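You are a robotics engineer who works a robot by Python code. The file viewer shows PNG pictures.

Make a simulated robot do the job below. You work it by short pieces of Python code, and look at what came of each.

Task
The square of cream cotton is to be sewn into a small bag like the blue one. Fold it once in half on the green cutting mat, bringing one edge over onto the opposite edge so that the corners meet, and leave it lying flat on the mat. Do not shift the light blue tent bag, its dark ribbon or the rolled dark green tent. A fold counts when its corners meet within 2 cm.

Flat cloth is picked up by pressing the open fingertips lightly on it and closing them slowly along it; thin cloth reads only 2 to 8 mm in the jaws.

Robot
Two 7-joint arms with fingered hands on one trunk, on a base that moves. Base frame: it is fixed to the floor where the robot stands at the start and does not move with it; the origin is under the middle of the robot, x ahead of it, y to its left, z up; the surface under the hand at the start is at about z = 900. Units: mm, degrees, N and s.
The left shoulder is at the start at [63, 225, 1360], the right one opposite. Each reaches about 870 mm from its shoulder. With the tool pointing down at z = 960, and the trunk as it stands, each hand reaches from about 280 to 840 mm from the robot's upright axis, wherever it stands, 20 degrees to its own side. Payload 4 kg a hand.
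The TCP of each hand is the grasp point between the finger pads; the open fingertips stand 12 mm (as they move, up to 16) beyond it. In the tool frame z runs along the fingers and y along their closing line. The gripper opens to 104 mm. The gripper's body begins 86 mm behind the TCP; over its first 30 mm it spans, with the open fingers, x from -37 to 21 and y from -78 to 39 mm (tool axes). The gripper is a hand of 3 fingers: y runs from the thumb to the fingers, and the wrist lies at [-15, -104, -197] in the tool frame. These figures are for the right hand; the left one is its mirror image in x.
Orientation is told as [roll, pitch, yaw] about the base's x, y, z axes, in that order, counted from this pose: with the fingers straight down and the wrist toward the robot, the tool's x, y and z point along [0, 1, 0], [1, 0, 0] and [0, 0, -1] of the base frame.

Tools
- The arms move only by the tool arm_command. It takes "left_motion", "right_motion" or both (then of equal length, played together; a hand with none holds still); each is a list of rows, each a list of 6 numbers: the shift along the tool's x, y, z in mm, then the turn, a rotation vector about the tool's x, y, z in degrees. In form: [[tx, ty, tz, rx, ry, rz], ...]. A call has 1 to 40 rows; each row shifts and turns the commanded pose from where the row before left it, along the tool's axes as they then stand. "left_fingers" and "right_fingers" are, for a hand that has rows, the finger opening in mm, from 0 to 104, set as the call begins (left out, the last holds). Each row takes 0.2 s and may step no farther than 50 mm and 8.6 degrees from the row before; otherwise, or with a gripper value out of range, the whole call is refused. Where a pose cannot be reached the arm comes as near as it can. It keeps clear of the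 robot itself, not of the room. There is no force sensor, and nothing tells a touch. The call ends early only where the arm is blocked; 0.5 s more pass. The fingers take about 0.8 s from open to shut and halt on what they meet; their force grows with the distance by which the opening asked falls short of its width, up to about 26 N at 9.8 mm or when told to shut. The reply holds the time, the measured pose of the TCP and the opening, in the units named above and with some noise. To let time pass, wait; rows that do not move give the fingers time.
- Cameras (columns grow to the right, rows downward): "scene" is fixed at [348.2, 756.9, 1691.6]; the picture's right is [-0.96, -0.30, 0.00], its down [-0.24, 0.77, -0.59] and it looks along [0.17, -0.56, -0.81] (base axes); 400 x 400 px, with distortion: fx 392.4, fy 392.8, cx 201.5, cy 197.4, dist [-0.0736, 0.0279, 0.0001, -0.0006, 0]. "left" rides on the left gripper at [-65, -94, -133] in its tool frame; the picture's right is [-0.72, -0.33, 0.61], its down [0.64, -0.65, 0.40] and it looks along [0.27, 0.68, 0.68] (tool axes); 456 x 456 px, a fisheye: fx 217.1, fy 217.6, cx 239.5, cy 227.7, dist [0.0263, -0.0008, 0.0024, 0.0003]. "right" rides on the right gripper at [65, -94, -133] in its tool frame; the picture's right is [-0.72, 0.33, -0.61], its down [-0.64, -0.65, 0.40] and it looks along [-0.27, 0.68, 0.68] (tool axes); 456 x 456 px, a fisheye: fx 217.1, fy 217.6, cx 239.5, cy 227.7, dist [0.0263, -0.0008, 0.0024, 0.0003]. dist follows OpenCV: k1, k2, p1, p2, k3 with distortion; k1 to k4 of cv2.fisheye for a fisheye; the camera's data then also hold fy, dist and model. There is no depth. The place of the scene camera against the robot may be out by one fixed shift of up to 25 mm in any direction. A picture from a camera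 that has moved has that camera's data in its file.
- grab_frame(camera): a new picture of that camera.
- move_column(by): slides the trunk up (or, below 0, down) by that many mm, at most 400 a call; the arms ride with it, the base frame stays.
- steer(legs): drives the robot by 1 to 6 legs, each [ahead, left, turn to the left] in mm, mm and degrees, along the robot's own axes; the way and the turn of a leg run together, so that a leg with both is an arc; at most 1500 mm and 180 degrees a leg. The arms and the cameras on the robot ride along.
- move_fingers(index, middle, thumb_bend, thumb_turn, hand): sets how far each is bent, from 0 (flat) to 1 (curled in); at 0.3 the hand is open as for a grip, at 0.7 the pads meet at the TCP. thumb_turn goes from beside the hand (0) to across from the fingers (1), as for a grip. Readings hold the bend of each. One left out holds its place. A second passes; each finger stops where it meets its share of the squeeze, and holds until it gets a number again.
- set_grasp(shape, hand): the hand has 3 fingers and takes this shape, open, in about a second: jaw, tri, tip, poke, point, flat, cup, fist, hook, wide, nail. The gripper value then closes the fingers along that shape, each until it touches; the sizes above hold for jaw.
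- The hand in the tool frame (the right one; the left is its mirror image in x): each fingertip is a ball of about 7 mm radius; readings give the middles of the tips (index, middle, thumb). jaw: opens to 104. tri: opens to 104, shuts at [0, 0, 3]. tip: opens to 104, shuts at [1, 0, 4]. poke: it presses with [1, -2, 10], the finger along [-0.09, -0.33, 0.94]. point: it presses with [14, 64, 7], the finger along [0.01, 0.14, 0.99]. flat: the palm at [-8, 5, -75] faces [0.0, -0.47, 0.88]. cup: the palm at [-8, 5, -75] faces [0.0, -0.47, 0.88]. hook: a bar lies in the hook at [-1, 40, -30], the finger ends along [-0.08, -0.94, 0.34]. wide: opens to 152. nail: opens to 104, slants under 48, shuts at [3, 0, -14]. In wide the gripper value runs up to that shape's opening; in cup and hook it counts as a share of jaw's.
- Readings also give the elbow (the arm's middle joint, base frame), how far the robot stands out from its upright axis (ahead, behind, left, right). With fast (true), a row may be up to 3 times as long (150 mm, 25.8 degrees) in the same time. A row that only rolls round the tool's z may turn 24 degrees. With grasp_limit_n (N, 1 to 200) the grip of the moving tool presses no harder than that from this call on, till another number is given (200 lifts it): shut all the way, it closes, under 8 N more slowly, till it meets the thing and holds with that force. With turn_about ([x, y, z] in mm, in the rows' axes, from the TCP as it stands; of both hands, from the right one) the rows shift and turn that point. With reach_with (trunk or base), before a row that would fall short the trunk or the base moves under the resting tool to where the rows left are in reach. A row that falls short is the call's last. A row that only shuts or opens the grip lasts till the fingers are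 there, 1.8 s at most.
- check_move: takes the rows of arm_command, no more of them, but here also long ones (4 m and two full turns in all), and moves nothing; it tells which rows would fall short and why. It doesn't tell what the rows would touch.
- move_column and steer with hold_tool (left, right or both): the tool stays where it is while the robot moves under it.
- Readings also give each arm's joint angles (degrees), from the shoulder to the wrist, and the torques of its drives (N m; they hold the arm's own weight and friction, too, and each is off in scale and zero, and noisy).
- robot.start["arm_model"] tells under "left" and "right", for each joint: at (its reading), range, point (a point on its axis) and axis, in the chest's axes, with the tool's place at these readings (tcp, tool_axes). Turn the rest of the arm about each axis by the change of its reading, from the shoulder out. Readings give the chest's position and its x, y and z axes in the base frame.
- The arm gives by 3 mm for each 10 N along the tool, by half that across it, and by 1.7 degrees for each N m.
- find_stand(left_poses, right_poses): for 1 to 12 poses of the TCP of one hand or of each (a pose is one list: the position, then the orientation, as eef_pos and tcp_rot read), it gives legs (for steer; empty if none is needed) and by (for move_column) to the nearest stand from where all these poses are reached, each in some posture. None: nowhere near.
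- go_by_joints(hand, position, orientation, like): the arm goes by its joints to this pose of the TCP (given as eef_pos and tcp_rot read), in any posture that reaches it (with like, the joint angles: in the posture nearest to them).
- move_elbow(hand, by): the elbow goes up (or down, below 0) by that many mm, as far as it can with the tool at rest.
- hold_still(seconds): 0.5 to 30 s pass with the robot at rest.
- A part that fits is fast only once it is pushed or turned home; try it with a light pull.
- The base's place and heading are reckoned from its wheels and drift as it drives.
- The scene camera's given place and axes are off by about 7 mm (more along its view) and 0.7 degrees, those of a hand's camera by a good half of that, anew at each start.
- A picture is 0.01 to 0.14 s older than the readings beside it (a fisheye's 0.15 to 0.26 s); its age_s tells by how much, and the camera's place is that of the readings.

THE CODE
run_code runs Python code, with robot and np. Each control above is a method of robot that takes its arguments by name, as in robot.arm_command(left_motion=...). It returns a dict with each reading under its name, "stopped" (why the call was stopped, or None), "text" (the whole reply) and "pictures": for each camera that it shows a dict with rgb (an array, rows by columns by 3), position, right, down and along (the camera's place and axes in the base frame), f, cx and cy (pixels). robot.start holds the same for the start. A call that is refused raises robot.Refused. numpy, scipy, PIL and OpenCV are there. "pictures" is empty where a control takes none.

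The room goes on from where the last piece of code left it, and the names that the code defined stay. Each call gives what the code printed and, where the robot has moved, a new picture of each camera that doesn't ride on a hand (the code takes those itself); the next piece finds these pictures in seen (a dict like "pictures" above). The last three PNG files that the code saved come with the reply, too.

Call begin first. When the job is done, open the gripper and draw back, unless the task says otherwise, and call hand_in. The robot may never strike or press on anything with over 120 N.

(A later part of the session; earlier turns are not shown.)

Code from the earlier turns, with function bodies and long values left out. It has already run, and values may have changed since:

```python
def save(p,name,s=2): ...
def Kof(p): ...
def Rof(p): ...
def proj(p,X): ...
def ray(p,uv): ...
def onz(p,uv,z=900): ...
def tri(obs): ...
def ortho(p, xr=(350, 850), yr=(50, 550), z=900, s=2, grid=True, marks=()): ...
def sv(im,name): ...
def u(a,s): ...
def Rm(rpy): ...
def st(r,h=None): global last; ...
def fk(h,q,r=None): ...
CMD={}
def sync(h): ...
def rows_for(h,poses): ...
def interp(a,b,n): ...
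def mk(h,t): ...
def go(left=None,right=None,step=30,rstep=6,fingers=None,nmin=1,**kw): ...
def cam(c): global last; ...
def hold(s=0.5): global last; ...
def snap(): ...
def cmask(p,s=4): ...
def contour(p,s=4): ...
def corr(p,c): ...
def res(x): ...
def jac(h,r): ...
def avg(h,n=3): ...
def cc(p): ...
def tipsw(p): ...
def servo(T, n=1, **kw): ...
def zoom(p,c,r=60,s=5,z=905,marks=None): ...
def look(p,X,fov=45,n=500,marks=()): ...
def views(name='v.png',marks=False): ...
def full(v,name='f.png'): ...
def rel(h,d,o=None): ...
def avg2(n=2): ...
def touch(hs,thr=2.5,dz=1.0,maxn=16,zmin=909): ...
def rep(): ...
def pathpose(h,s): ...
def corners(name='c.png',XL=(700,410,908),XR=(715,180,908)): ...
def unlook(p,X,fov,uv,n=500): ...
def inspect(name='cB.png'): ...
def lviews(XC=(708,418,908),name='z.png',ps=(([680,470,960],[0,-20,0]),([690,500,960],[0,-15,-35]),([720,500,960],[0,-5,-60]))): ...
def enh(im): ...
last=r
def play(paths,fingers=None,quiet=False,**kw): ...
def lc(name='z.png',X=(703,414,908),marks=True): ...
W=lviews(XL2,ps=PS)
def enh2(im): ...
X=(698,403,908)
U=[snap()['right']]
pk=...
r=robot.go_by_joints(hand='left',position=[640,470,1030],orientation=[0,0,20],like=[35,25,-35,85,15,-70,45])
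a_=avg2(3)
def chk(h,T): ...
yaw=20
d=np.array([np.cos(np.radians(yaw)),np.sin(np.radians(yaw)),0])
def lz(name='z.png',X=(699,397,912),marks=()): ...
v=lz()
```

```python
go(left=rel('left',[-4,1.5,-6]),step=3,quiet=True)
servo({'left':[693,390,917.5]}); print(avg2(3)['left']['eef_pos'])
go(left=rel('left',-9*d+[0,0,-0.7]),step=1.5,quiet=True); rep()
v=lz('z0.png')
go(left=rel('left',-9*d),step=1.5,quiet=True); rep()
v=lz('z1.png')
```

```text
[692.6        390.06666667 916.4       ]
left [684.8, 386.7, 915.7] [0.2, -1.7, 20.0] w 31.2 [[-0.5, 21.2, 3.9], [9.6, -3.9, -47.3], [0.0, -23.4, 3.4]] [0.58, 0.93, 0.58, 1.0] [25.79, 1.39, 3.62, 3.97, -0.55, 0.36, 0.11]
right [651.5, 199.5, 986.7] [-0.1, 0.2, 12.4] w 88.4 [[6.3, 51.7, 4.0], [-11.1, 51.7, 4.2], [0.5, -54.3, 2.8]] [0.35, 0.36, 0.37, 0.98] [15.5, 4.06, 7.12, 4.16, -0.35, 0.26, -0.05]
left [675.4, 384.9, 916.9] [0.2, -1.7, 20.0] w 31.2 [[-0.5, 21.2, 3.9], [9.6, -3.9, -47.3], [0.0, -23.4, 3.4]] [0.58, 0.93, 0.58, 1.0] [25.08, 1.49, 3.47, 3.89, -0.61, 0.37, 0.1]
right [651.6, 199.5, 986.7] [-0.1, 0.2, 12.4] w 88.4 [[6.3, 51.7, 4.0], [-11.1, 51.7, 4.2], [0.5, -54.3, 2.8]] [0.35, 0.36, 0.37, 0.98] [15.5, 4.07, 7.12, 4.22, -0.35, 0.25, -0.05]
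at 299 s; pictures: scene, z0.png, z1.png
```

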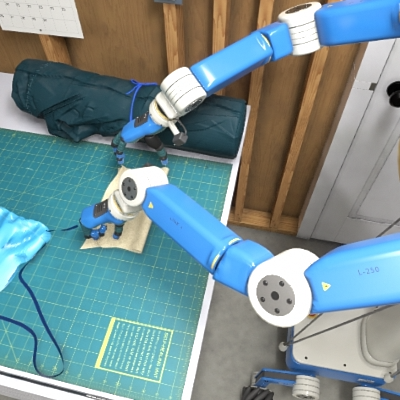

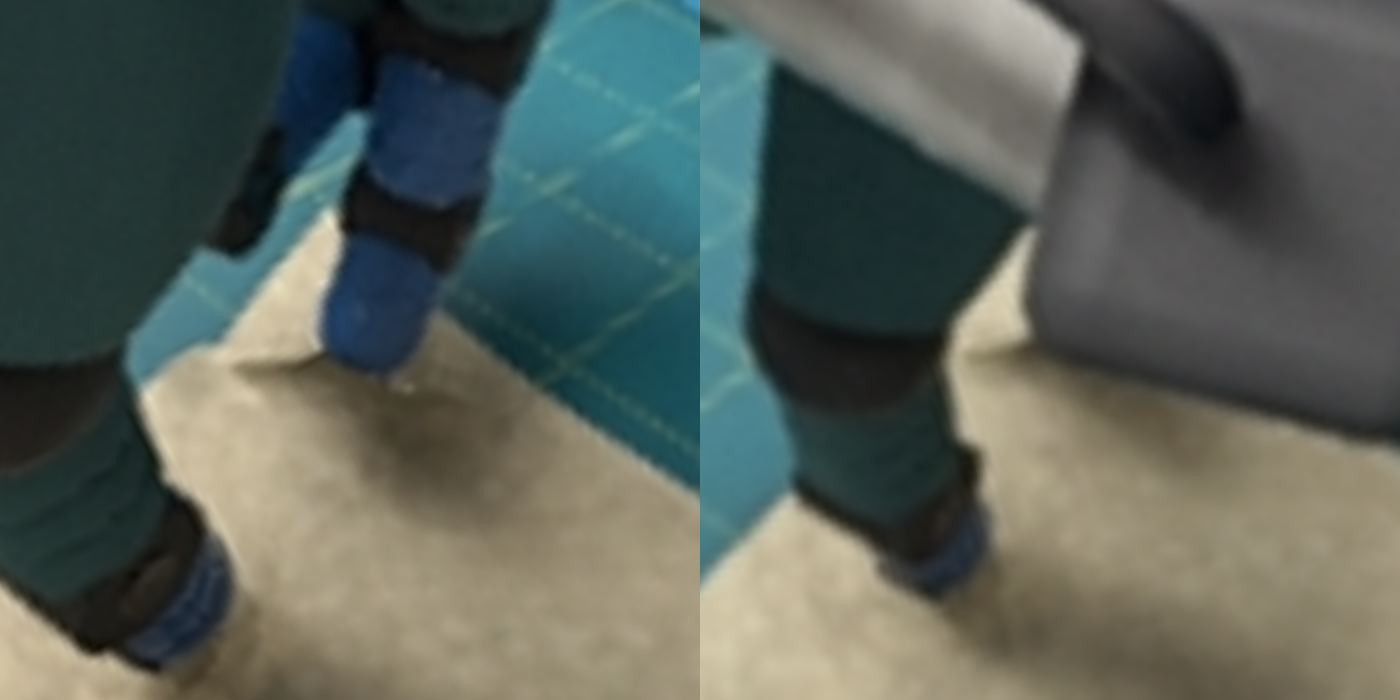

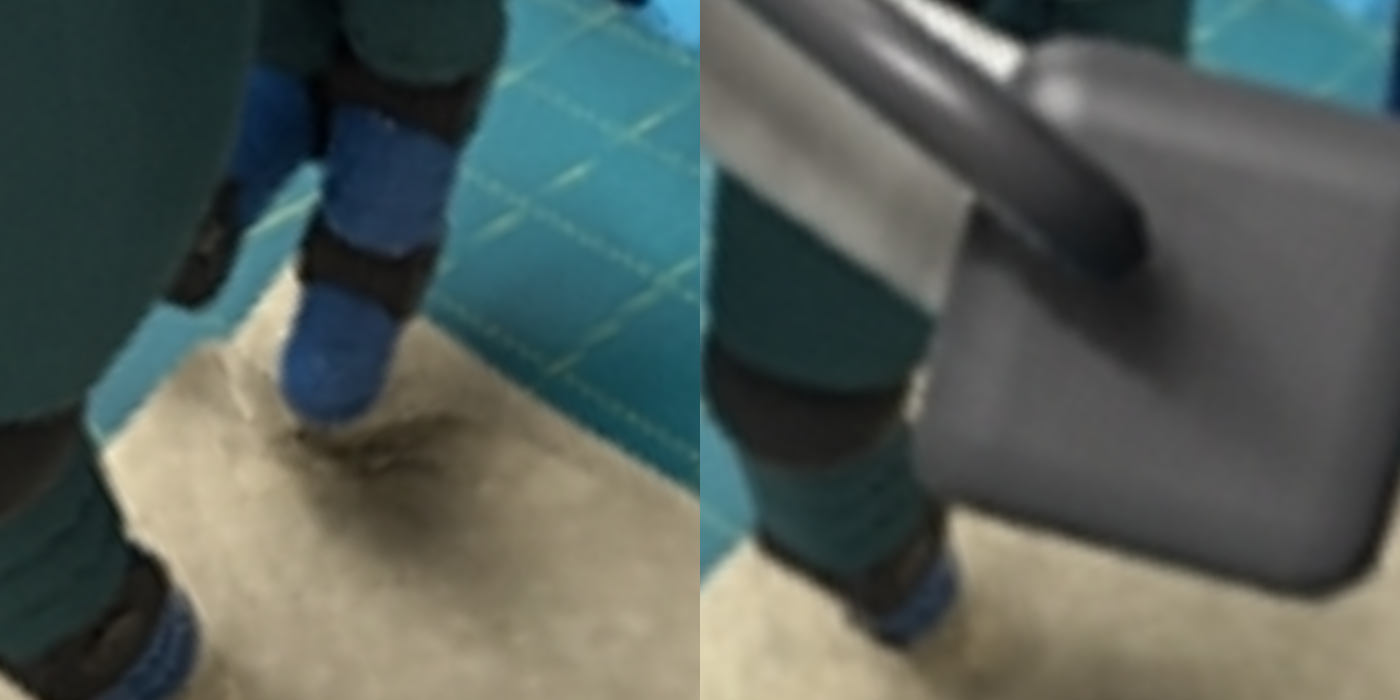

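```python
go(right=([740,170,985],[0,-10,25]),step=20); hold(1); print(last['right_elbow'],last['right_joint angles'])
def lz3(name='z.png',X=(692,394,912),marks=()):
    v=snap(); s=cam('scene'); sv(np.hstack([look(v['left'],X,24,500,marks=marks),look(v['right'],X,15,500,marks=marks),look(s,np.array(X)+[18,0,-4],6.5)]),name); return v
v=lz3(); print(v['right']['position'],v['left']['position'])
```

```text
right t 300.4 [740.6, 170.4, 986.5] [0.1, -9.9, 24.9] err [0.6 0.4 1.5] w 88.4
[353.8, -80.0, 1231.0] [54.3, 34.9, -56.8, 63.2, 46.8, -36.3, 25.1]
[ 607.8  181.1 1100.7] [ 604.4  289.6 1044.8]
at 301 s; pictures: scene, z.png
```

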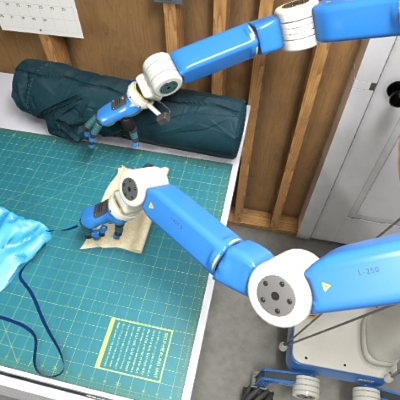

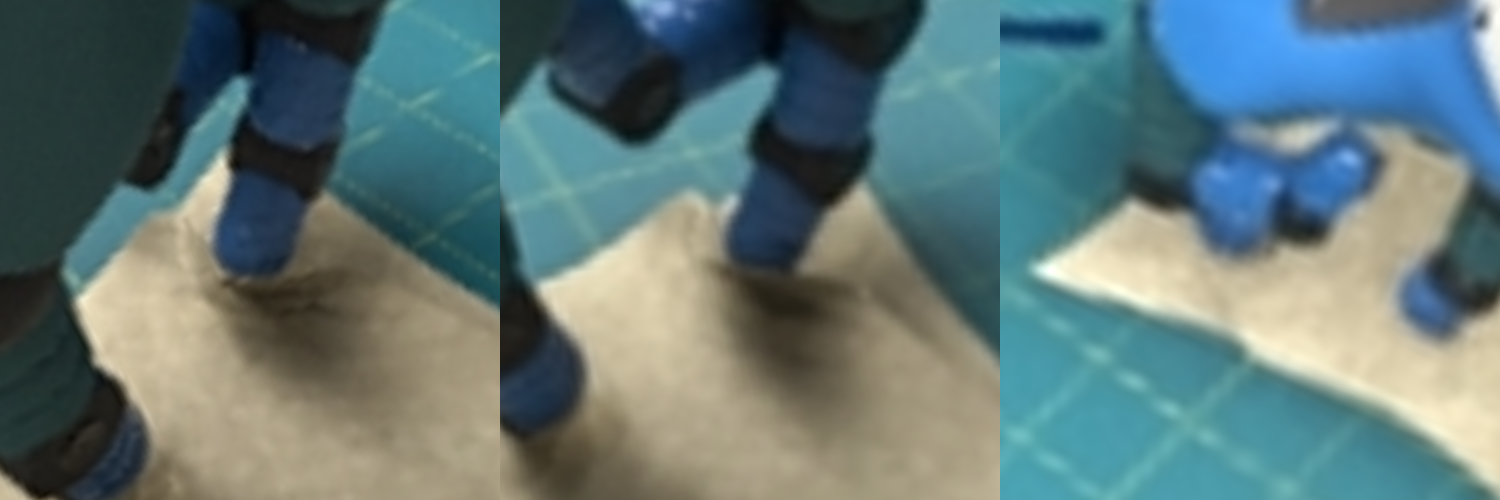

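```python
go(left=rel('left',-8*d),step=1.5,quiet=True); rep()
v=lz3('z0.png',X=(685,390,912))
for w in [22,14]:
    go(left=rel('left',4*d),fingers={'left':w},nmin=3,quiet=True)
rep()
v=lz3('z1.png',X=(685,390,912))
```

```text
left [669.3, 382.6, 917.0] [0.3, -1.7, 20.0] w 31.2 [[-0.5, 21.2, 3.9], [9.6, -3.9, -47.3], [0.0, -23.4, 3.4]] [0.58, 0.93, 0.58, 1.0] [26.05, 1.39, 3.75, 3.75, -0.47, 0.37, 0.11]
right [740.8, 172.3, 987.4] [0.1, -9.9, 24.8] w 88.4 [[6.3, 51.7, 4.0], [-11.1, 51.7, 4.2], [0.5, -54.3, 2.8]] [0.35, 0.36, 0.37, 0.98] [16.77, 5.21, 6.67, 3.82, -0.1, 0.51, -0.06]
left [673.8, 384.3, 917.5] [0.2, -1.7, 20.0] w 12.7 [[-0.4, 13.9, 4.6], [8.8, -4.2, -46.6], [-0.1, -14.6, 2.6]] [0.63, 0.93, 0.65, 1.0] [26.26, 1.42, 3.97, 3.89, -0.39, 0.49, 0.09]
right [740.8, 172.2, 987.4] [0.1, -9.9, 24.8] w 88.4 [[6.3, 51.7, 4.0], [-11.1, 51.7, 4.2], [0.5, -54.3, 2.8]] [0.35, 0.36, 0.37, 0.98] [16.83, 5.4, 6.67, 3.9, -0.12, 0.5, -0.03]
at 305 s; pictures: scene, z0.png, z1.png
```

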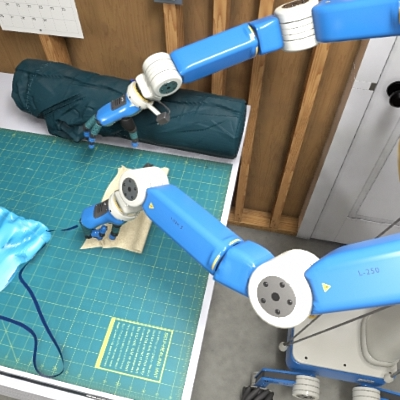

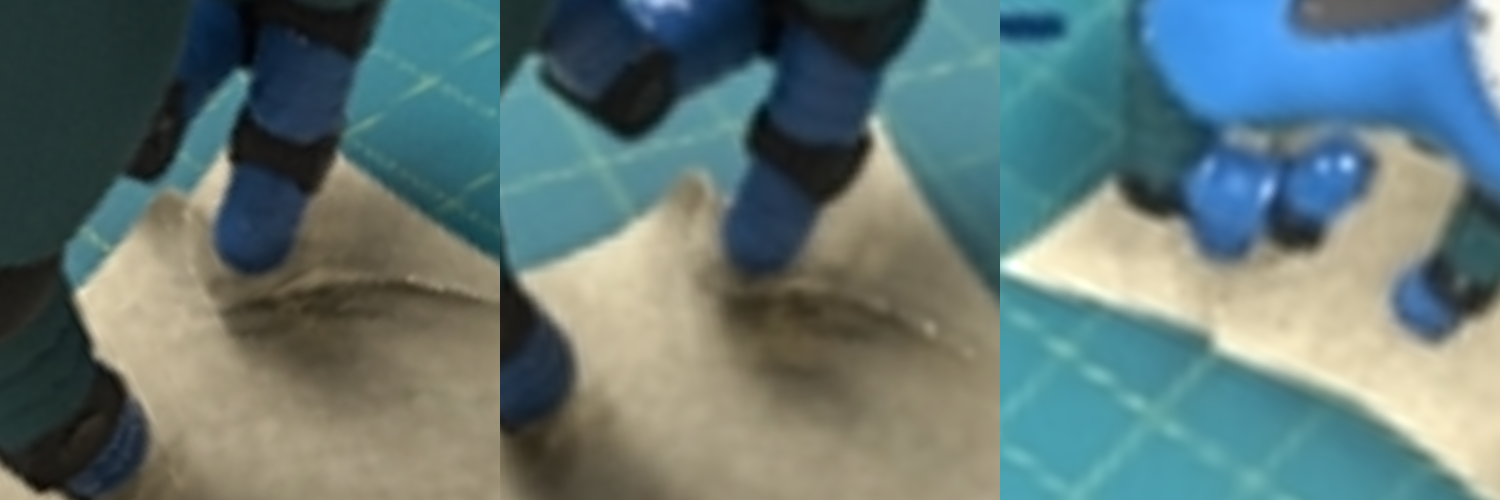

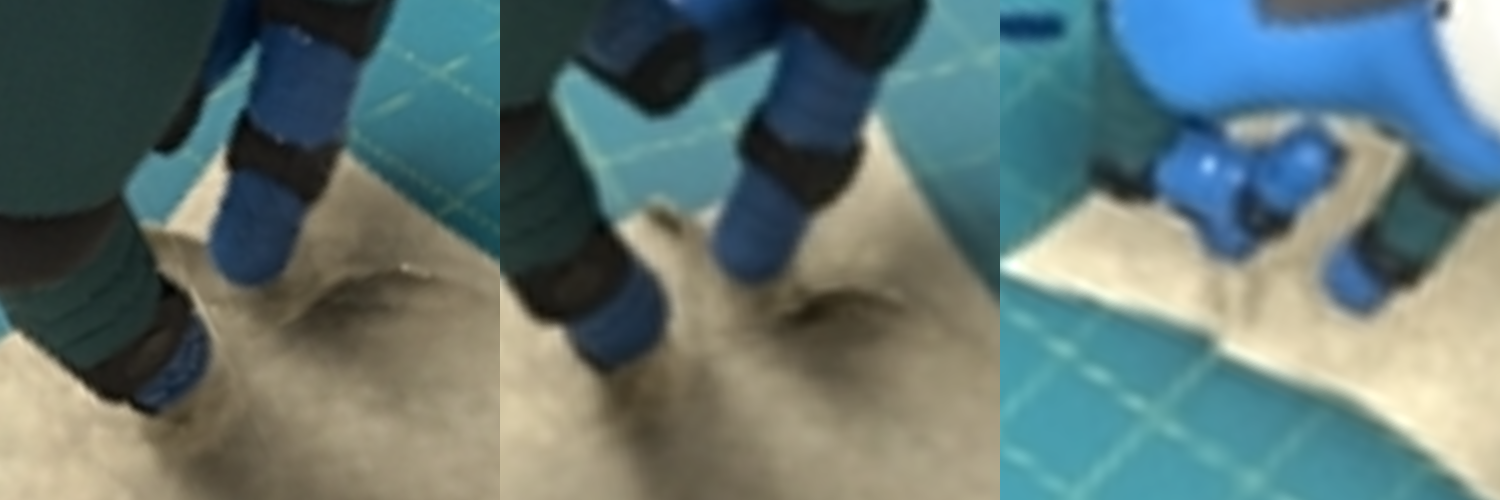

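```python
def mavg(h,n=4):
    ps=[robot.grab_frame(camera=h)['pictures'][h] for _ in range(n)]
    p=dict(ps[-1]); p['rgb']=np.mean([q['rgb'] for q in ps],0).astype(np.uint8); p['h']=h; return p
def gam(im,lo=40,hi=220): return (np.clip((im.astype(float)-lo)/(hi-lo),0,1)**0.9*255).astype(np.uint8)
X=(680,388,910)
sv(np.hstack([gam(look(mavg('left'),X,22,750)),gam(look(mavg('right'),X,14,750))]),'z.png')
```

```text
at 305 s; pictures: z.png
```

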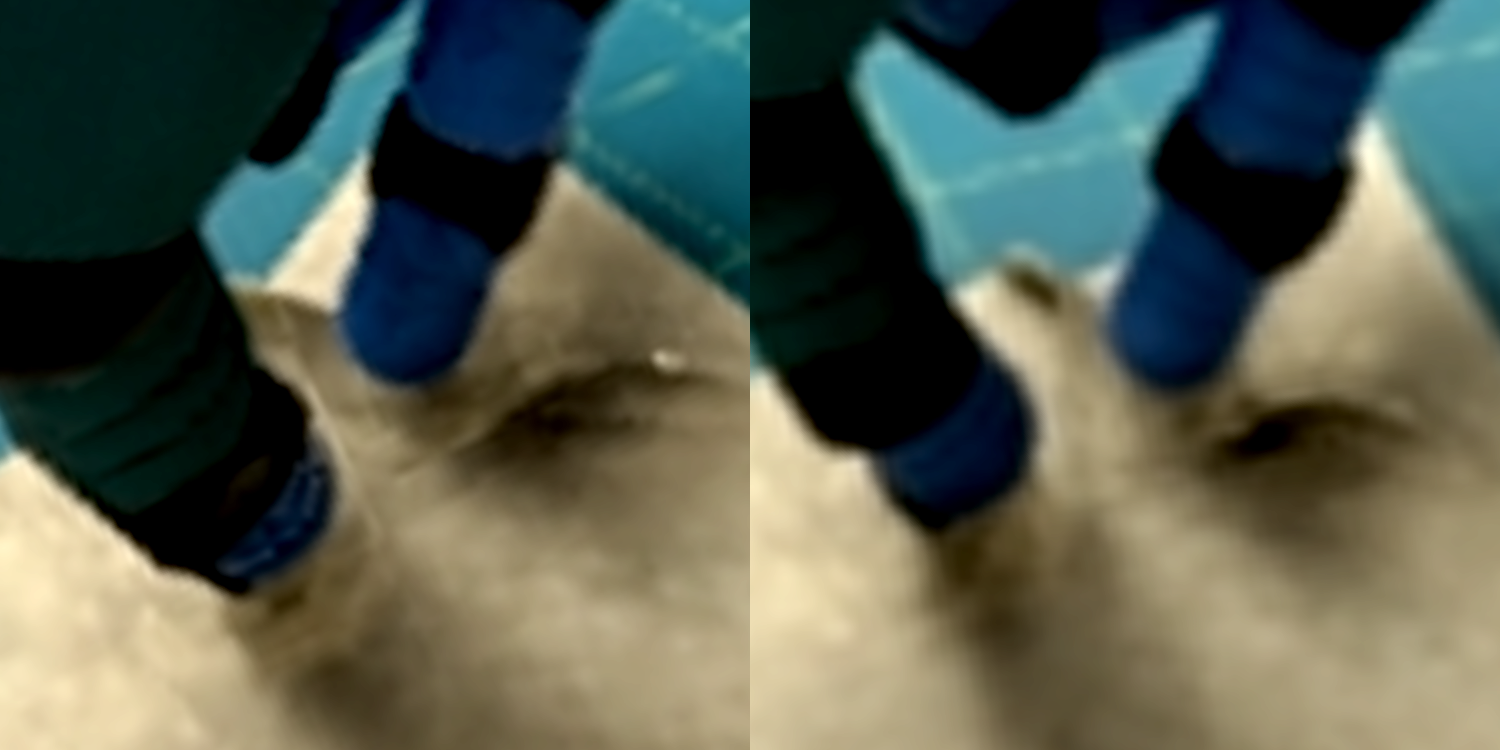

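```python
go(left=rel('left',2.5*d),fingers={'left':7},nmin=3,quiet=True,grasp_limit_n=12)
go(left=rel('left',1*d),fingers={'left':0},nmin=5,quiet=True); rep()
v=lz3('z0.png',X=(685,390,912))
go(left=rel('left',5*d+[0,0,16]),step=2.5,quiet=True); rep()
v=lz3('z1.png',X=(685,390,917))
```

```text
left [678.6, 384.8, 916.5] [0.2, -1.6, 20.0] w 0.1 [[-1.8, 2.9, 3.5], [9.5, -3.5, -54.7], [2.5, -5.0, 3.7]] [0.69, 0.98, 0.7, 1.0] [26.53, 2.38, 3.83, 3.71, -0.46, 0.34, 0.09]
right [740.5, 170.1, 986.0] [0.1, -9.9, 24.8] w 88.4 [[6.3, 51.7, 4.0], [-11.1, 51.7, 4.2], [0.5, -54.3, 2.8]] [0.35, 0.36, 0.37, 0.98] [16.82, 5.28, 6.67, 3.79, -0.1, 0.51, -0.04]
left [683.2, 386.4, 933.4] [0.2, -1.7, 20.0] w 0.1 [[-3.8, 2.9, 4.9], [8.8, -3.8, -53.8], [2.2, -5.1, 3.1]] [0.69, 0.98, 0.7, 1.0] [25.69, 2.61, 3.52, 4.03, -0.52, 0.48, 0.12]
right [740.6, 170.1, 985.9] [0.1, -9.9, 24.8] w 88.4 [[6.3, 51.7, 4.0], [-11.1, 51.7, 4.2], [0.5, -54.3, 2.8]] [0.35, 0.36, 0.37, 0.98] [16.8, 5.45, 6.7, 3.89, -0.1, 0.51, -0.02]
at 310 s; pictures: scene, z0.png, z1.png
```

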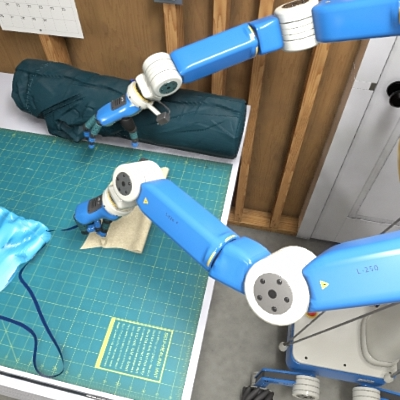

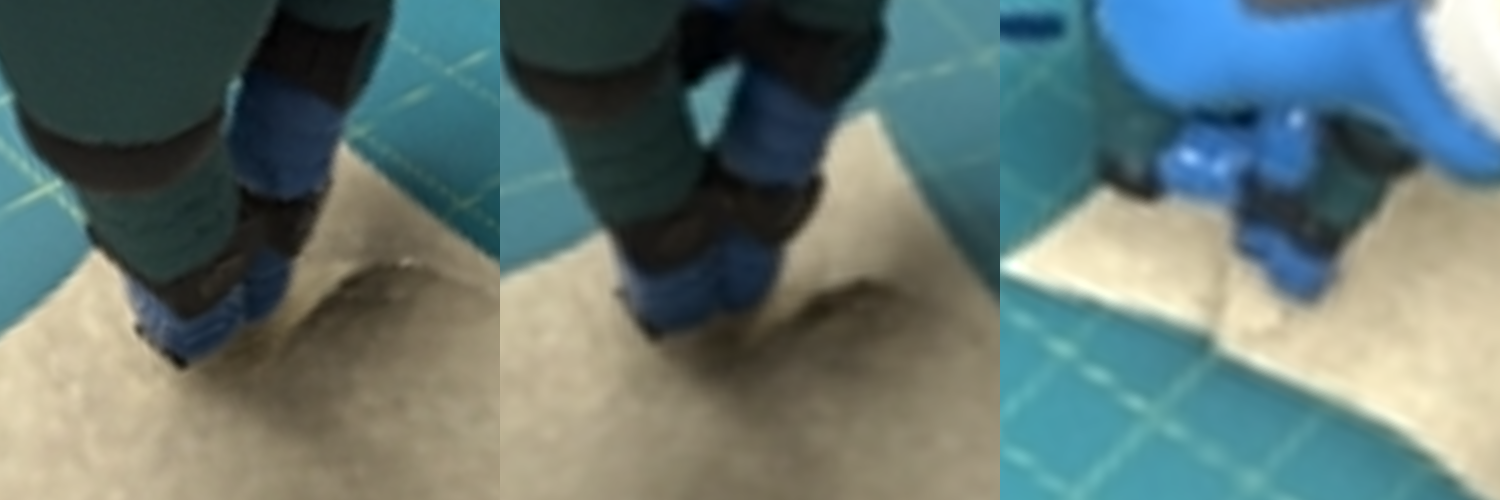

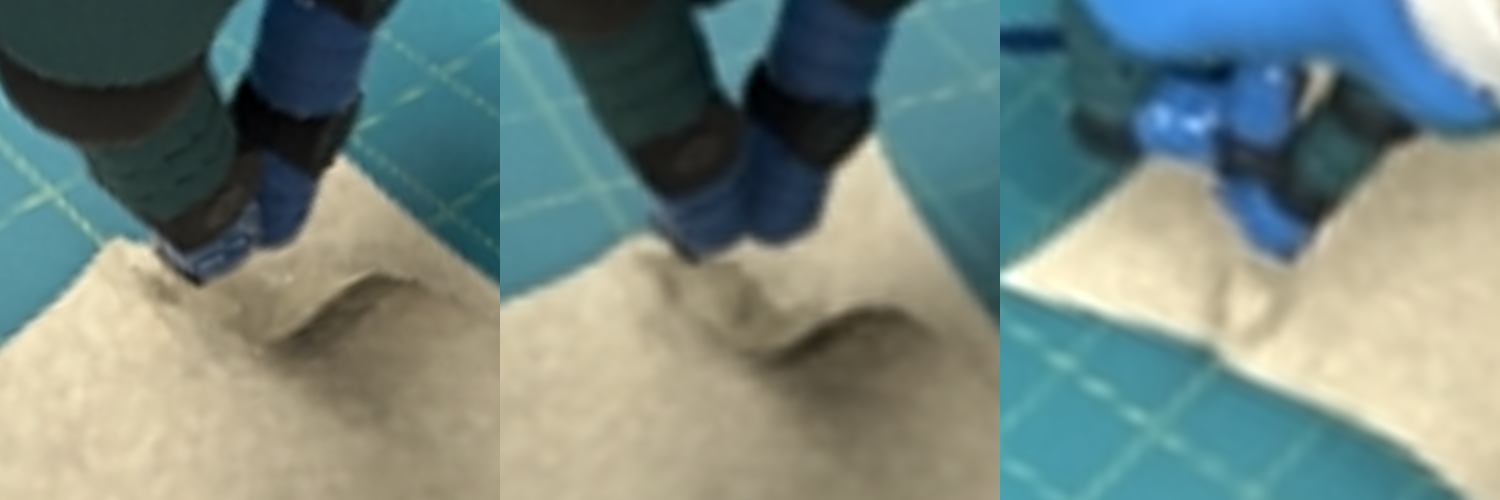

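```python
go(left=rel('left',[0,0,30]),right=([620,170,1020],[0,0,10]),step=15,quiet=True)
X=(688,398,908)
PS=(([710,450,960],[0,5,15]),([690,485,955],[0,-25,-20]),([680,490,955],[0,-20,-48]))
def lv(X,ps=PS,fov=22):
    W=[]
    for pos,o in ps:
        go(left=(pos,o),step=20,fingers={'left':90},quiet=True); hold(1); W.append(mavg('left'))
    return W
W=lv(X)
go(left=([620,500,1010],[0,0,5]),step=20,quiet=True)
go(right=([690,290,975],[0,-35,45]),step=20,quiet=True); hold(1); W.append(mavg('right'))
sv(np.vstack([np.hstack([look(p,X,24,380) for p in W]),np.hstack([enh2(look(p,X,24,380)) for p in W])]),'z.png')
sv(gam(ortho(cc(W[0]),(570,750),(290,450),906,5),80,230),'o.png')
```

```text
at 329 s; pictures: scene, z.png, o.png
```

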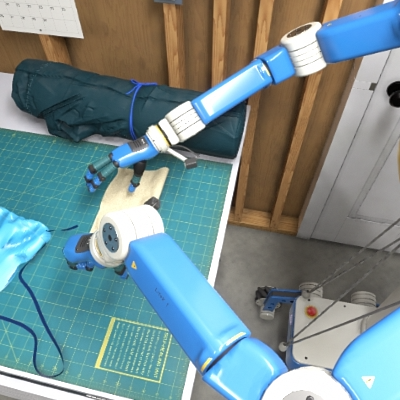

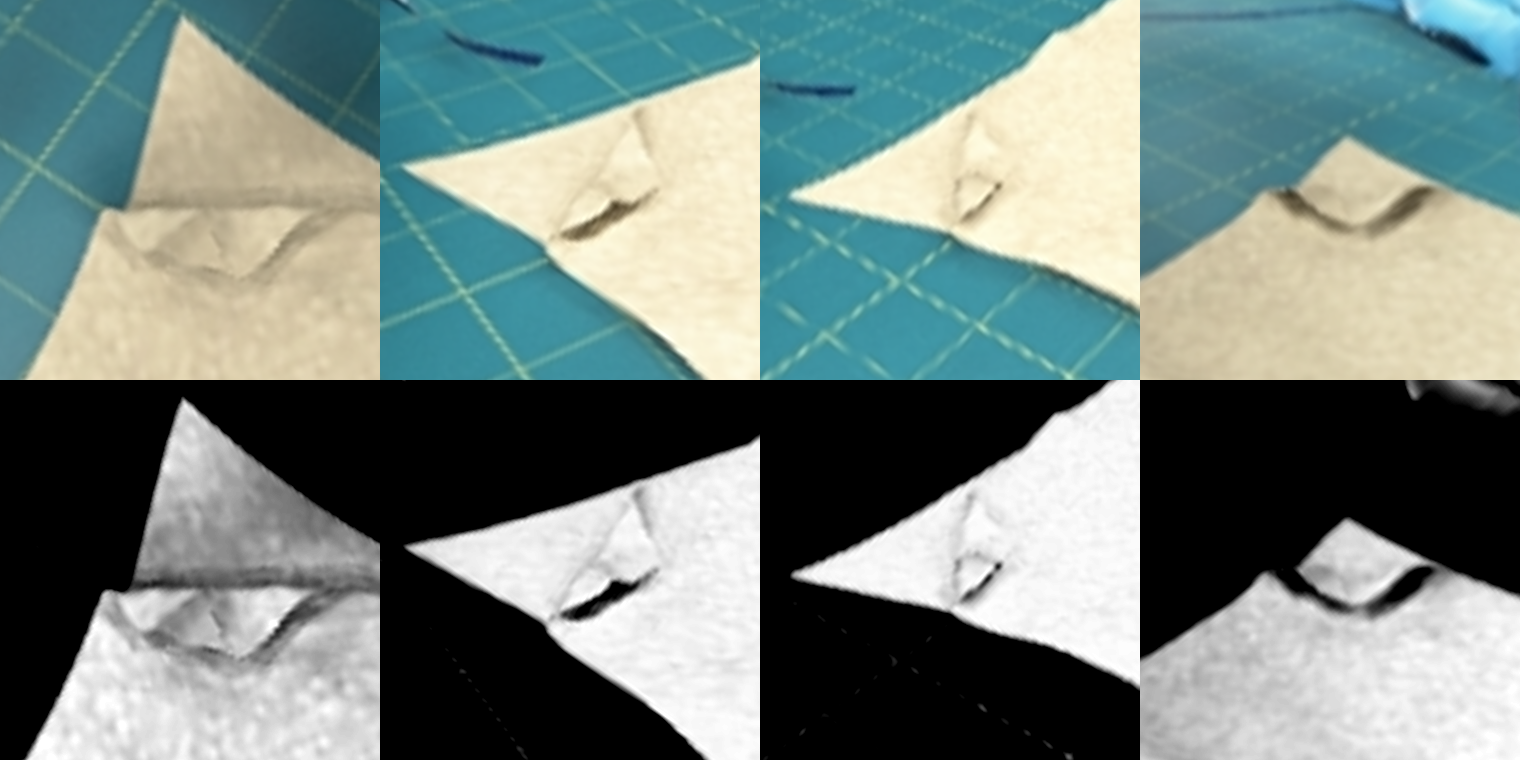

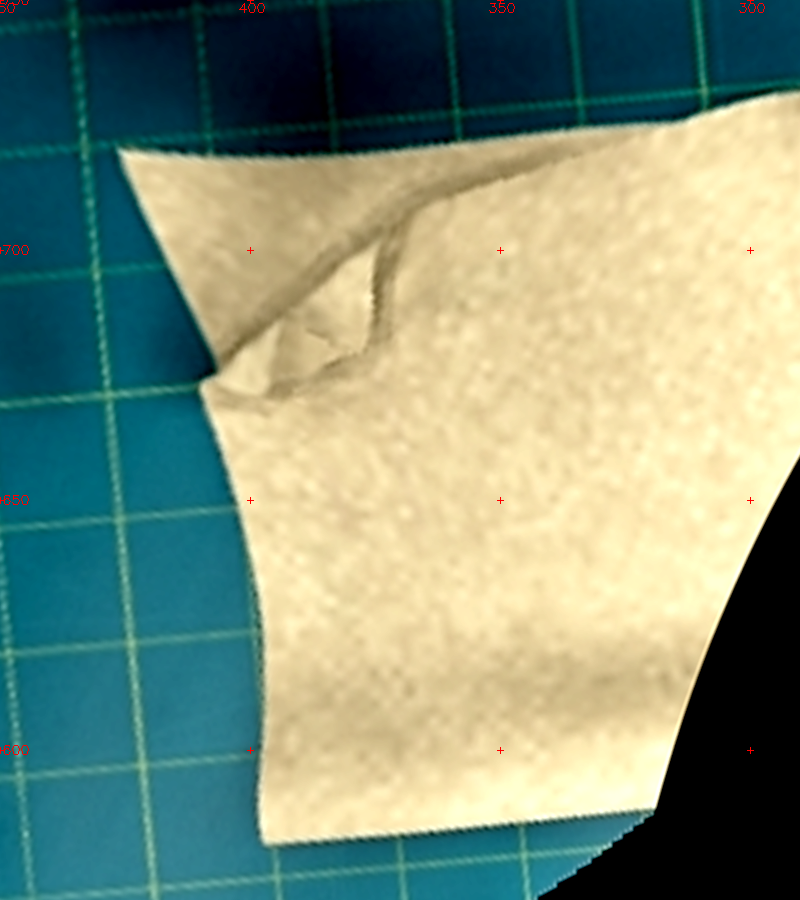

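```python
sv(np.vstack([np.hstack([gam(look(p,(680,388,912),13,700),90,250) for p in W[i:i+2]]) for i in (0,2)]),'z.png')
def T3(pts,X,fov,n): 
    r=tri([unlook(W[i],X,fov,uv,n) for i,uv in pts.items()]); return r[0].round(1),np.round(r[1],1)
print('tip',T3({0:(200,212),1:(223,187),2:(198,180)},X,24,380))
print('apex',T3({0:(243,272),1:(278,185),2:(245,175),3:(222,222)},X,24,380))
print('creaseL',T3({0:(148,252),1:(183,228),2:(202,222)},X,24,380))
print('foldR',T3({0:(318,209),1:(257,115),2:(212,118),3:(285,188)},X,24,380))
print('foldL',T3({0:(106,210),1:(170,245),2:(190,232),3:(130,192)},X,24,380))
print([p['position'].round() for p in W])
```

```text
tip (array([686.2, 392.8, 909. ]), array([0.9, 2.3, 2.8]))
apex (array([682.3, 378.6, 907.2]), array([1.4, 1. , 2. , 0.9]))
creaseL (array([676.4, 401.5, 904.4]), array([6.2, 3.8, 2.5]))
foldR (array([701.3, 373.4, 914.7]), array([0.9, 0.5, 1.7, 0.6]))
foldL (array([674.4, 410. , 906.7]), array([1.2, 0.7, 1.2, 0.9]))
[array([ 645.,  365., 1098.]), array([ 534.,  473., 1033.]), array([ 541.,  546., 1047.]), array([ 536.,  228., 1030.])]
at 329 s; pictures: z.png
```

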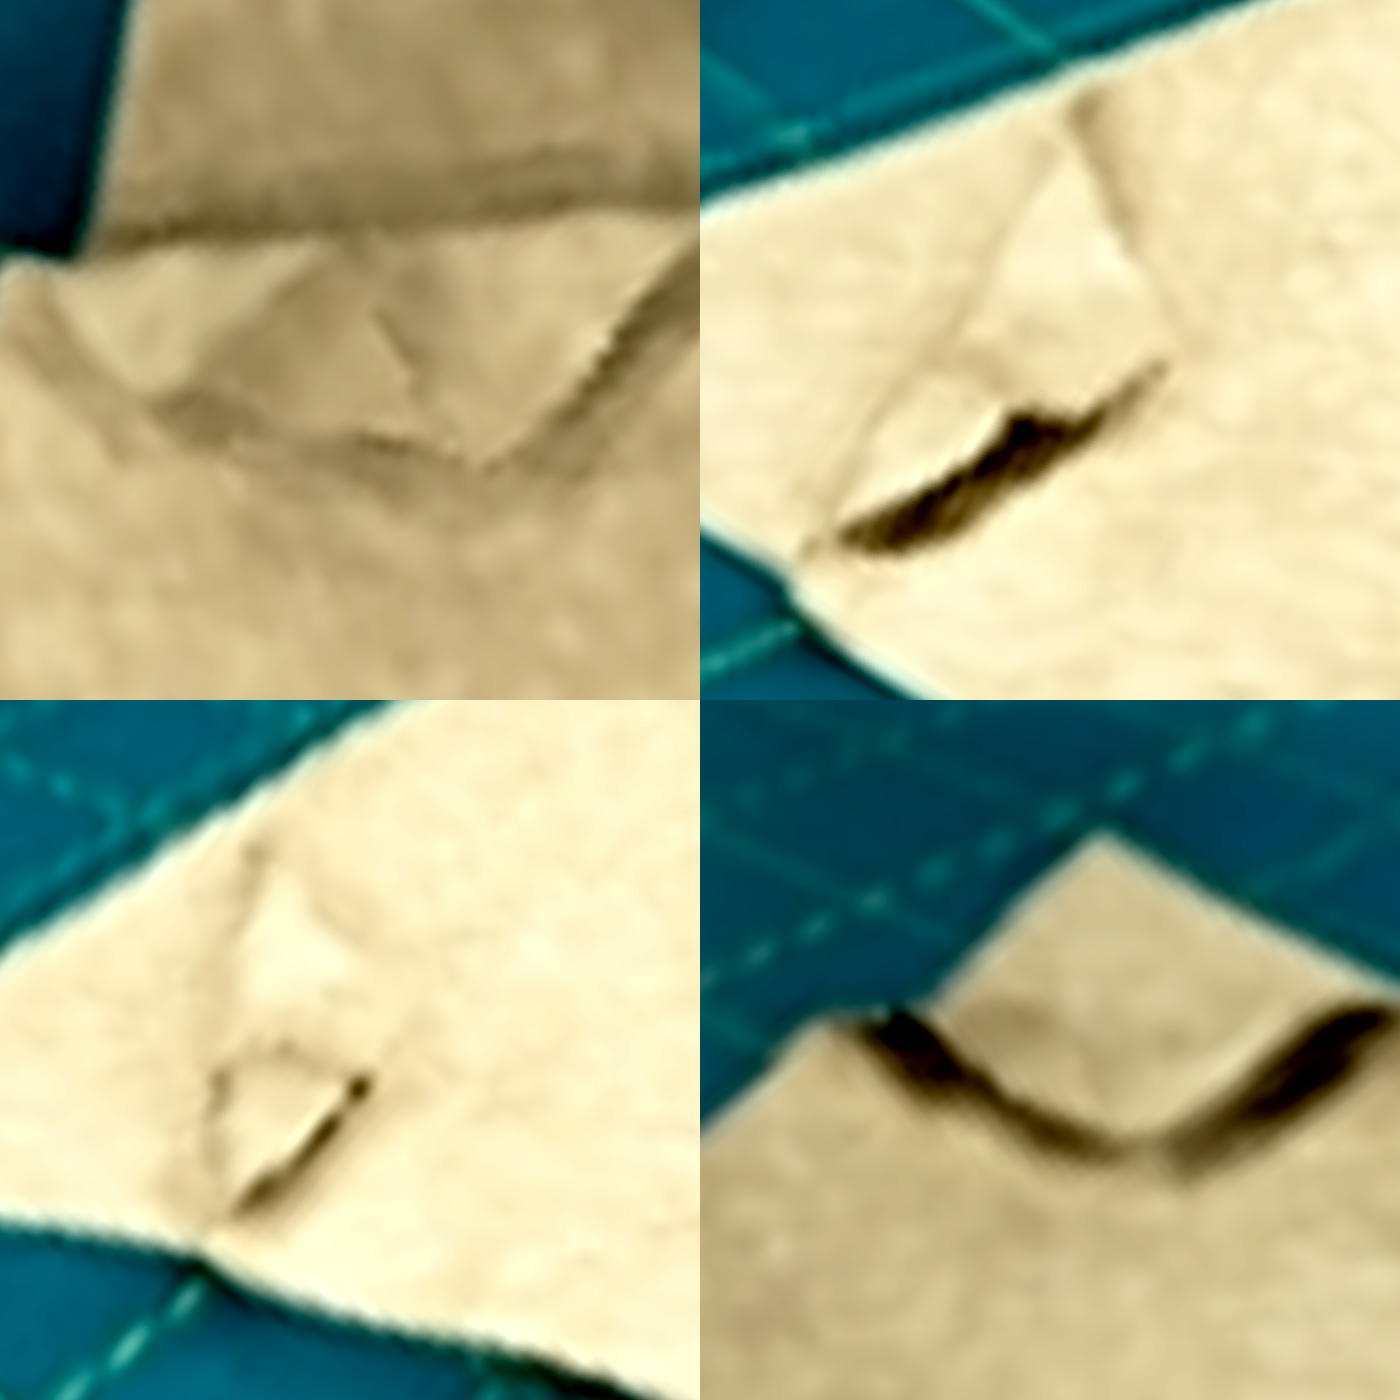

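```python
go(right=([580,150,1060],[0,0,8]),step=25,quiet=True)
X=(682,388,910)
W2=[]
for pos,o in [([700,450,950],[0,-45,10]),([700,420,950],[0,-45,35]),([700,425,945],[0,-20,45]),([715,440,945],[0,12,20]),([700,460,945],[0,10,-5]),([705,460,950],[0,-45,-12])]:
    try:
        go(left=(pos,o),step=20,fingers={'left':80},quiet=True)
    except RuntimeError as e: print(e)
    hold(1); W2.append(mavg('left')); print(W2[-1]['position'].round(),last['left_elbow'])
sv(np.vstack([np.hstack([gam(look(p,X,18,500),70,245) for p in W2[i:i+3]]) for i in (0,3)]),'z.png')
```

```text
[552. 358. 976.] [207.3, 562.9, 1113.1]
[604. 275. 974.] [242.8, 455.4, 1116.5]
[ 650.  284. 1035.] [275.1, 439.1, 1143.6]
[ 677.  356. 1092.] [338.0, 451.6, 1247.8]
[ 623.  402. 1090.] [310.0, 490.8, 1192.3]
[533. 430. 977.] [192.7, 569.4, 1102.6]
at 351 s; pictures: scene, z.png
```

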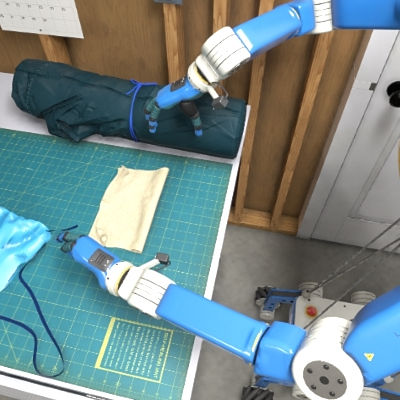

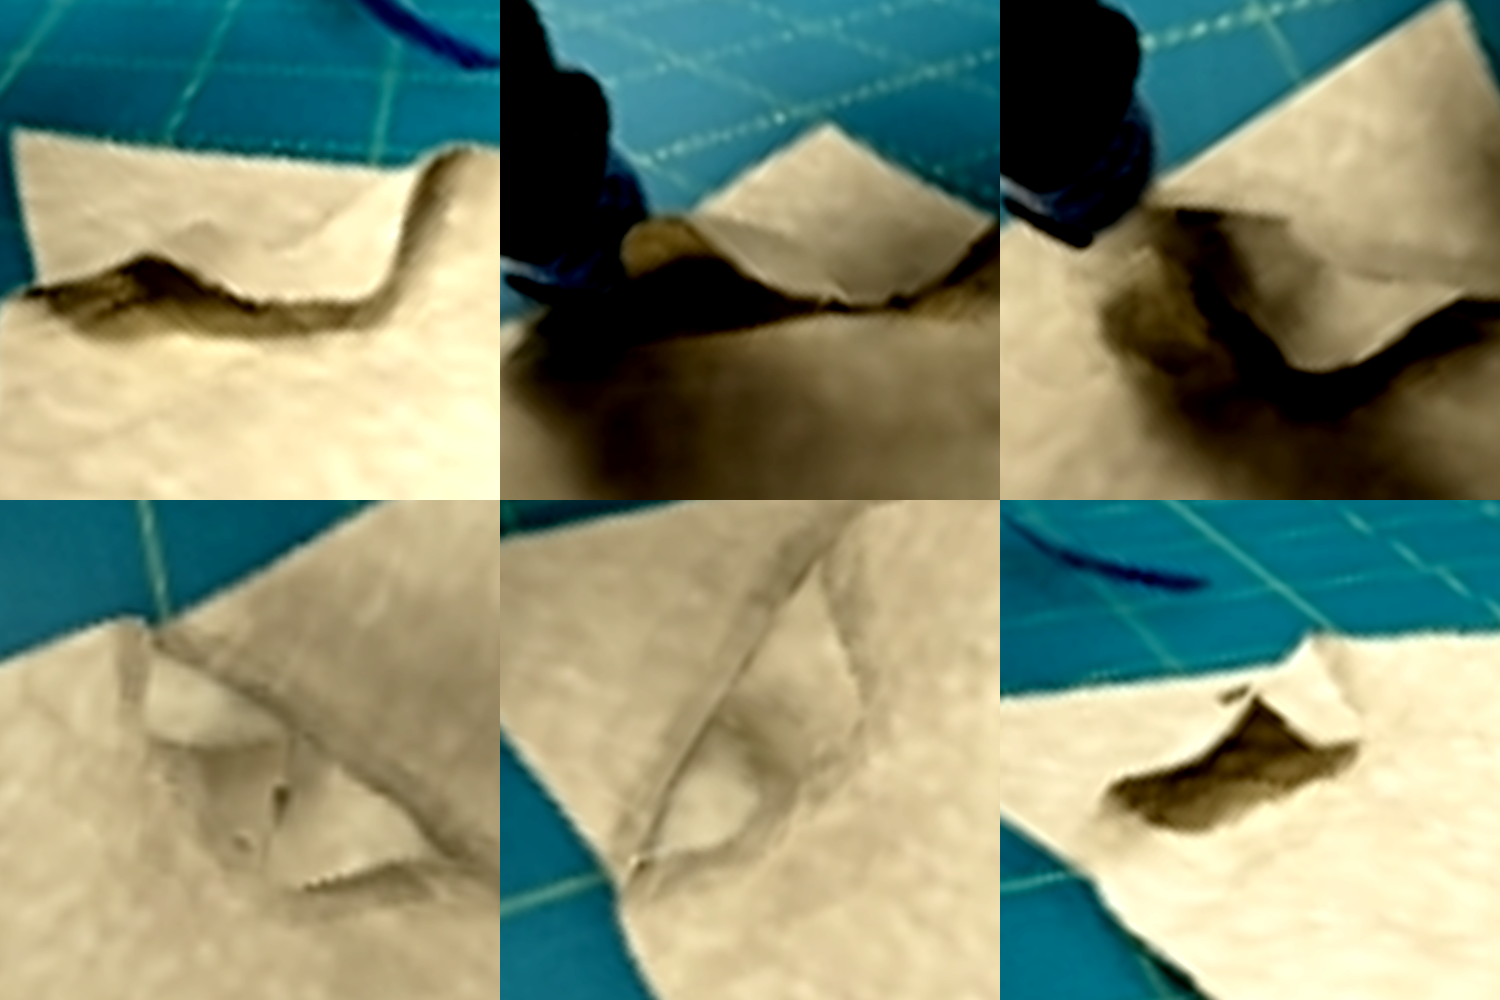

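```python
r_=tri([unlook(W2[0],X,18,(148,258)),unlook(W2[5],X,18,(257,197))]); print('peak',r_)
print('apex',tri([unlook(W2[0],X,18,(378,298)),unlook(W2[5],X,18,(358,243)),unlook(W2[3],X,18,(297,392))]))
go(left=([680,410,975],[0,-10,15]),step=20,quiet=True)
r=robot.set_grasp(shape='jaw',hand='left'); last=r
yaw=25; d=np.array([np.cos(np.radians(yaw)),np.sin(np.radians(yaw)),0])
def tcp_for_thumb(x,y,w,z): return np.array([x,y,z])+(w/2+7.5)*d
go(left=(tcp_for_thumb(652,393,50,945),[0,-4,yaw]),right=([740,170,985],[0,-10,25]),step=20,fingers={'left':50},nmin=5,grasp_limit_n=6)
go(left=(tcp_for_thumb(652,393,50,928),None),step=8,quiet=True)
servo({'left':tcp_for_thumb(652,393,50,921)})
touch(['left'],thr=0.8,dz=0.7,maxn=12); rep()
v=lz3('z0.png',X=(680,392,912),marks=[r_[0]]); print(tipsw(v['left']).round(1))
```

```text
peak (array([662.83300025, 391.98955132, 921.21322139]), [np.float64(2.5938020910670523), np.float64(2.5938020910669874)])
apex (array([685.69302869, 373.99435223, 906.02508723]), [np.float64(2.6642621784976113), np.float64(1.5324274428078146), np.float64(2.6009012134599643)])
  left t 357.7 [681.7, 407.4, 943.4] [0.2, -3.9, 24.6] err [ 0.2  0.7 -1.6] w 49.7
  right t 357.7 [741.4, 171.5, 985.3] [0.2, -9.9, 25.4] err [1.4 1.5 0.3] w 88.4
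 left cmd 921.7 z 921.5 F 0.4 |
 left cmd 921.0 z 920.3 F 0.5 |
 left cmd 920.3 z 919.8 F 0.5 |
 left cmd 919.6 z 918.7 F 0.0 |
 left cmd 918.9 z 918.1 F 0.5 |
 left cmd 918.2 z 917.9 F 0.5 |
 left cmd 917.5 z 916.6 F 0.7 |
 left cmd 916.8 z 916.5 F 1.9 |
left [682.0, 406.7, 916.5] [0.0, -3.9, 24.7] w 49.8 [[-5.6, 31.8, 4.3], [11.1, 33.6, 4.4], [0.0, -32.8, 2.9]] [0.51, 0.5, 0.51, 1.0] [23.89, 1.37, 2.14, 4.42, -0.49, 0.39, 0.07]
right [741.2, 171.1, 985.3] [0.2, -9.9, 25.4] w 88.4 [[6.3, 51.7, 4.0], [-11.1, 51.7, 4.2], [0.5, -54.3, 2.8]] [0.35, 0.36, 0.37, 0.98] [16.83, 5.31, 6.6, 3.99, -0.1, 0.52, -0.03]
[[713.4 415.  914.4]
 [708.1 430.9 914.4]
 [652.4 393.1 911.4]]
at 374 s; pictures: scene, z0.png
```

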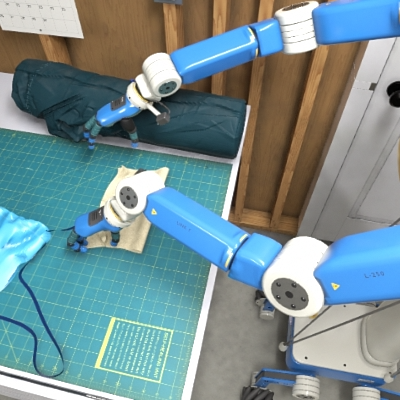

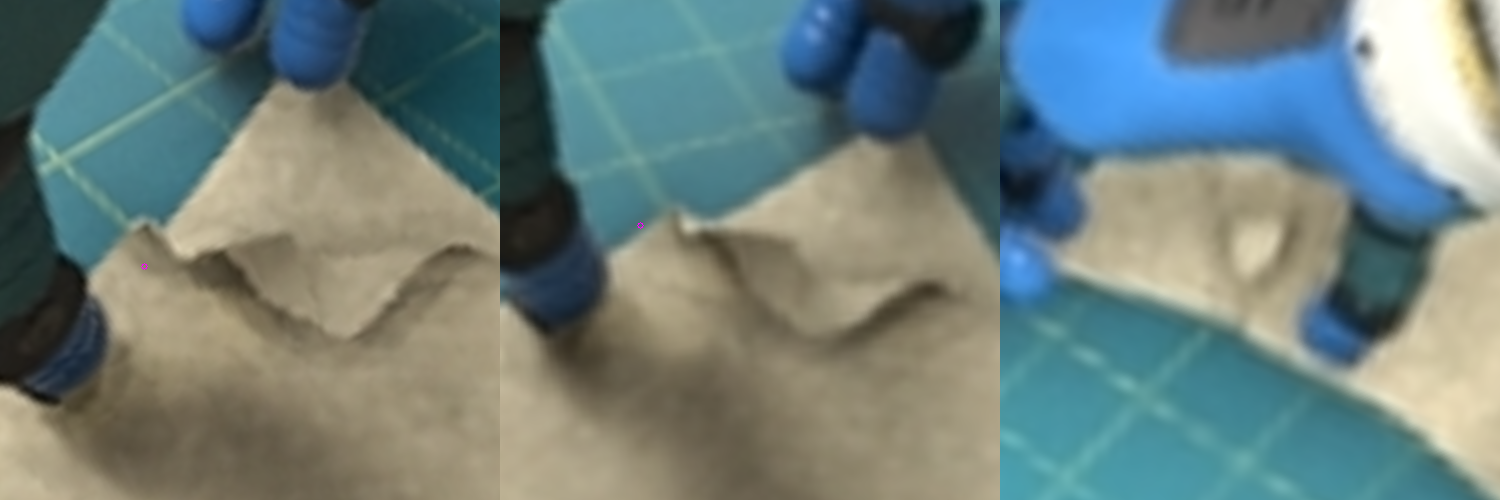

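```python
go(left=rel('left',[0,0,1.6]),quiet=True); m=avg2(3)['left']['eef_pos']; print(m)
off=CMD['left'][0]-m; zc=CMD['left'][0][2]
def thumb_to(x,y,w,step=1.5,dz=0):
    p=tcp_for_thumb(x,y,w,0)+off; p[2]=zc+dz
    go(left=(p,None),fingers={'left':w},step=step,nmin=3,quiet=True)
thumb_to(660,395,42); thumb_to(668,396,36); rep()
v=lz3('z0.png',X=(682,392,912))
thumb_to(674,396.5,31); thumb_to(680,397,26); rep()
v=lz3('z1.png',X=(685,392,912))
```

```text
[681.96666667 406.93333333 916.8       ]
left [691.4, 406.8, 916.8] [0.0, -3.9, 24.7] w 35.4 [[-5.7, 25.0, 4.3], [11.0, 25.2, 4.2], [-0.1, -25.6, 3.3]] [0.56, 0.56, 0.56, 1.0] [26.14, 0.68, 2.29, 4.66, -0.57, 0.53, 0.13]
right [741.4, 171.2, 985.2] [0.2, -9.9, 25.4] w 88.4 [[6.3, 51.7, 4.0], [-11.1, 51.7, 4.2], [0.5, -54.3, 2.8]] [0.35, 0.36, 0.37, 0.98] [16.81, 5.36, 6.57, 3.95, -0.08, 0.51, -0.03]
left [697.9, 406.3, 916.0] [0.0, -3.9, 24.7] w 24.1 [[-6.1, 16.7, 3.5], [11.3, 19.4, 3.3], [-0.1, -16.1, 2.1]] [0.63, 0.6, 0.62, 1.0] [26.42, 0.87, 1.78, 4.22, -0.42, 0.54, 0.12]
right [741.3, 171.3, 985.3] [0.2, -9.9, 25.4] w 88.4 [[6.3, 51.7, 4.0], [-11.1, 51.7, 4.2], [0.5, -54.3, 2.8]] [0.35, 0.36, 0.37, 0.98] [16.76, 5.37, 6.58, 3.96, -0.08, 0.51, -0.03]
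at 381 s; pictures: scene, z0.png, z1.png
```

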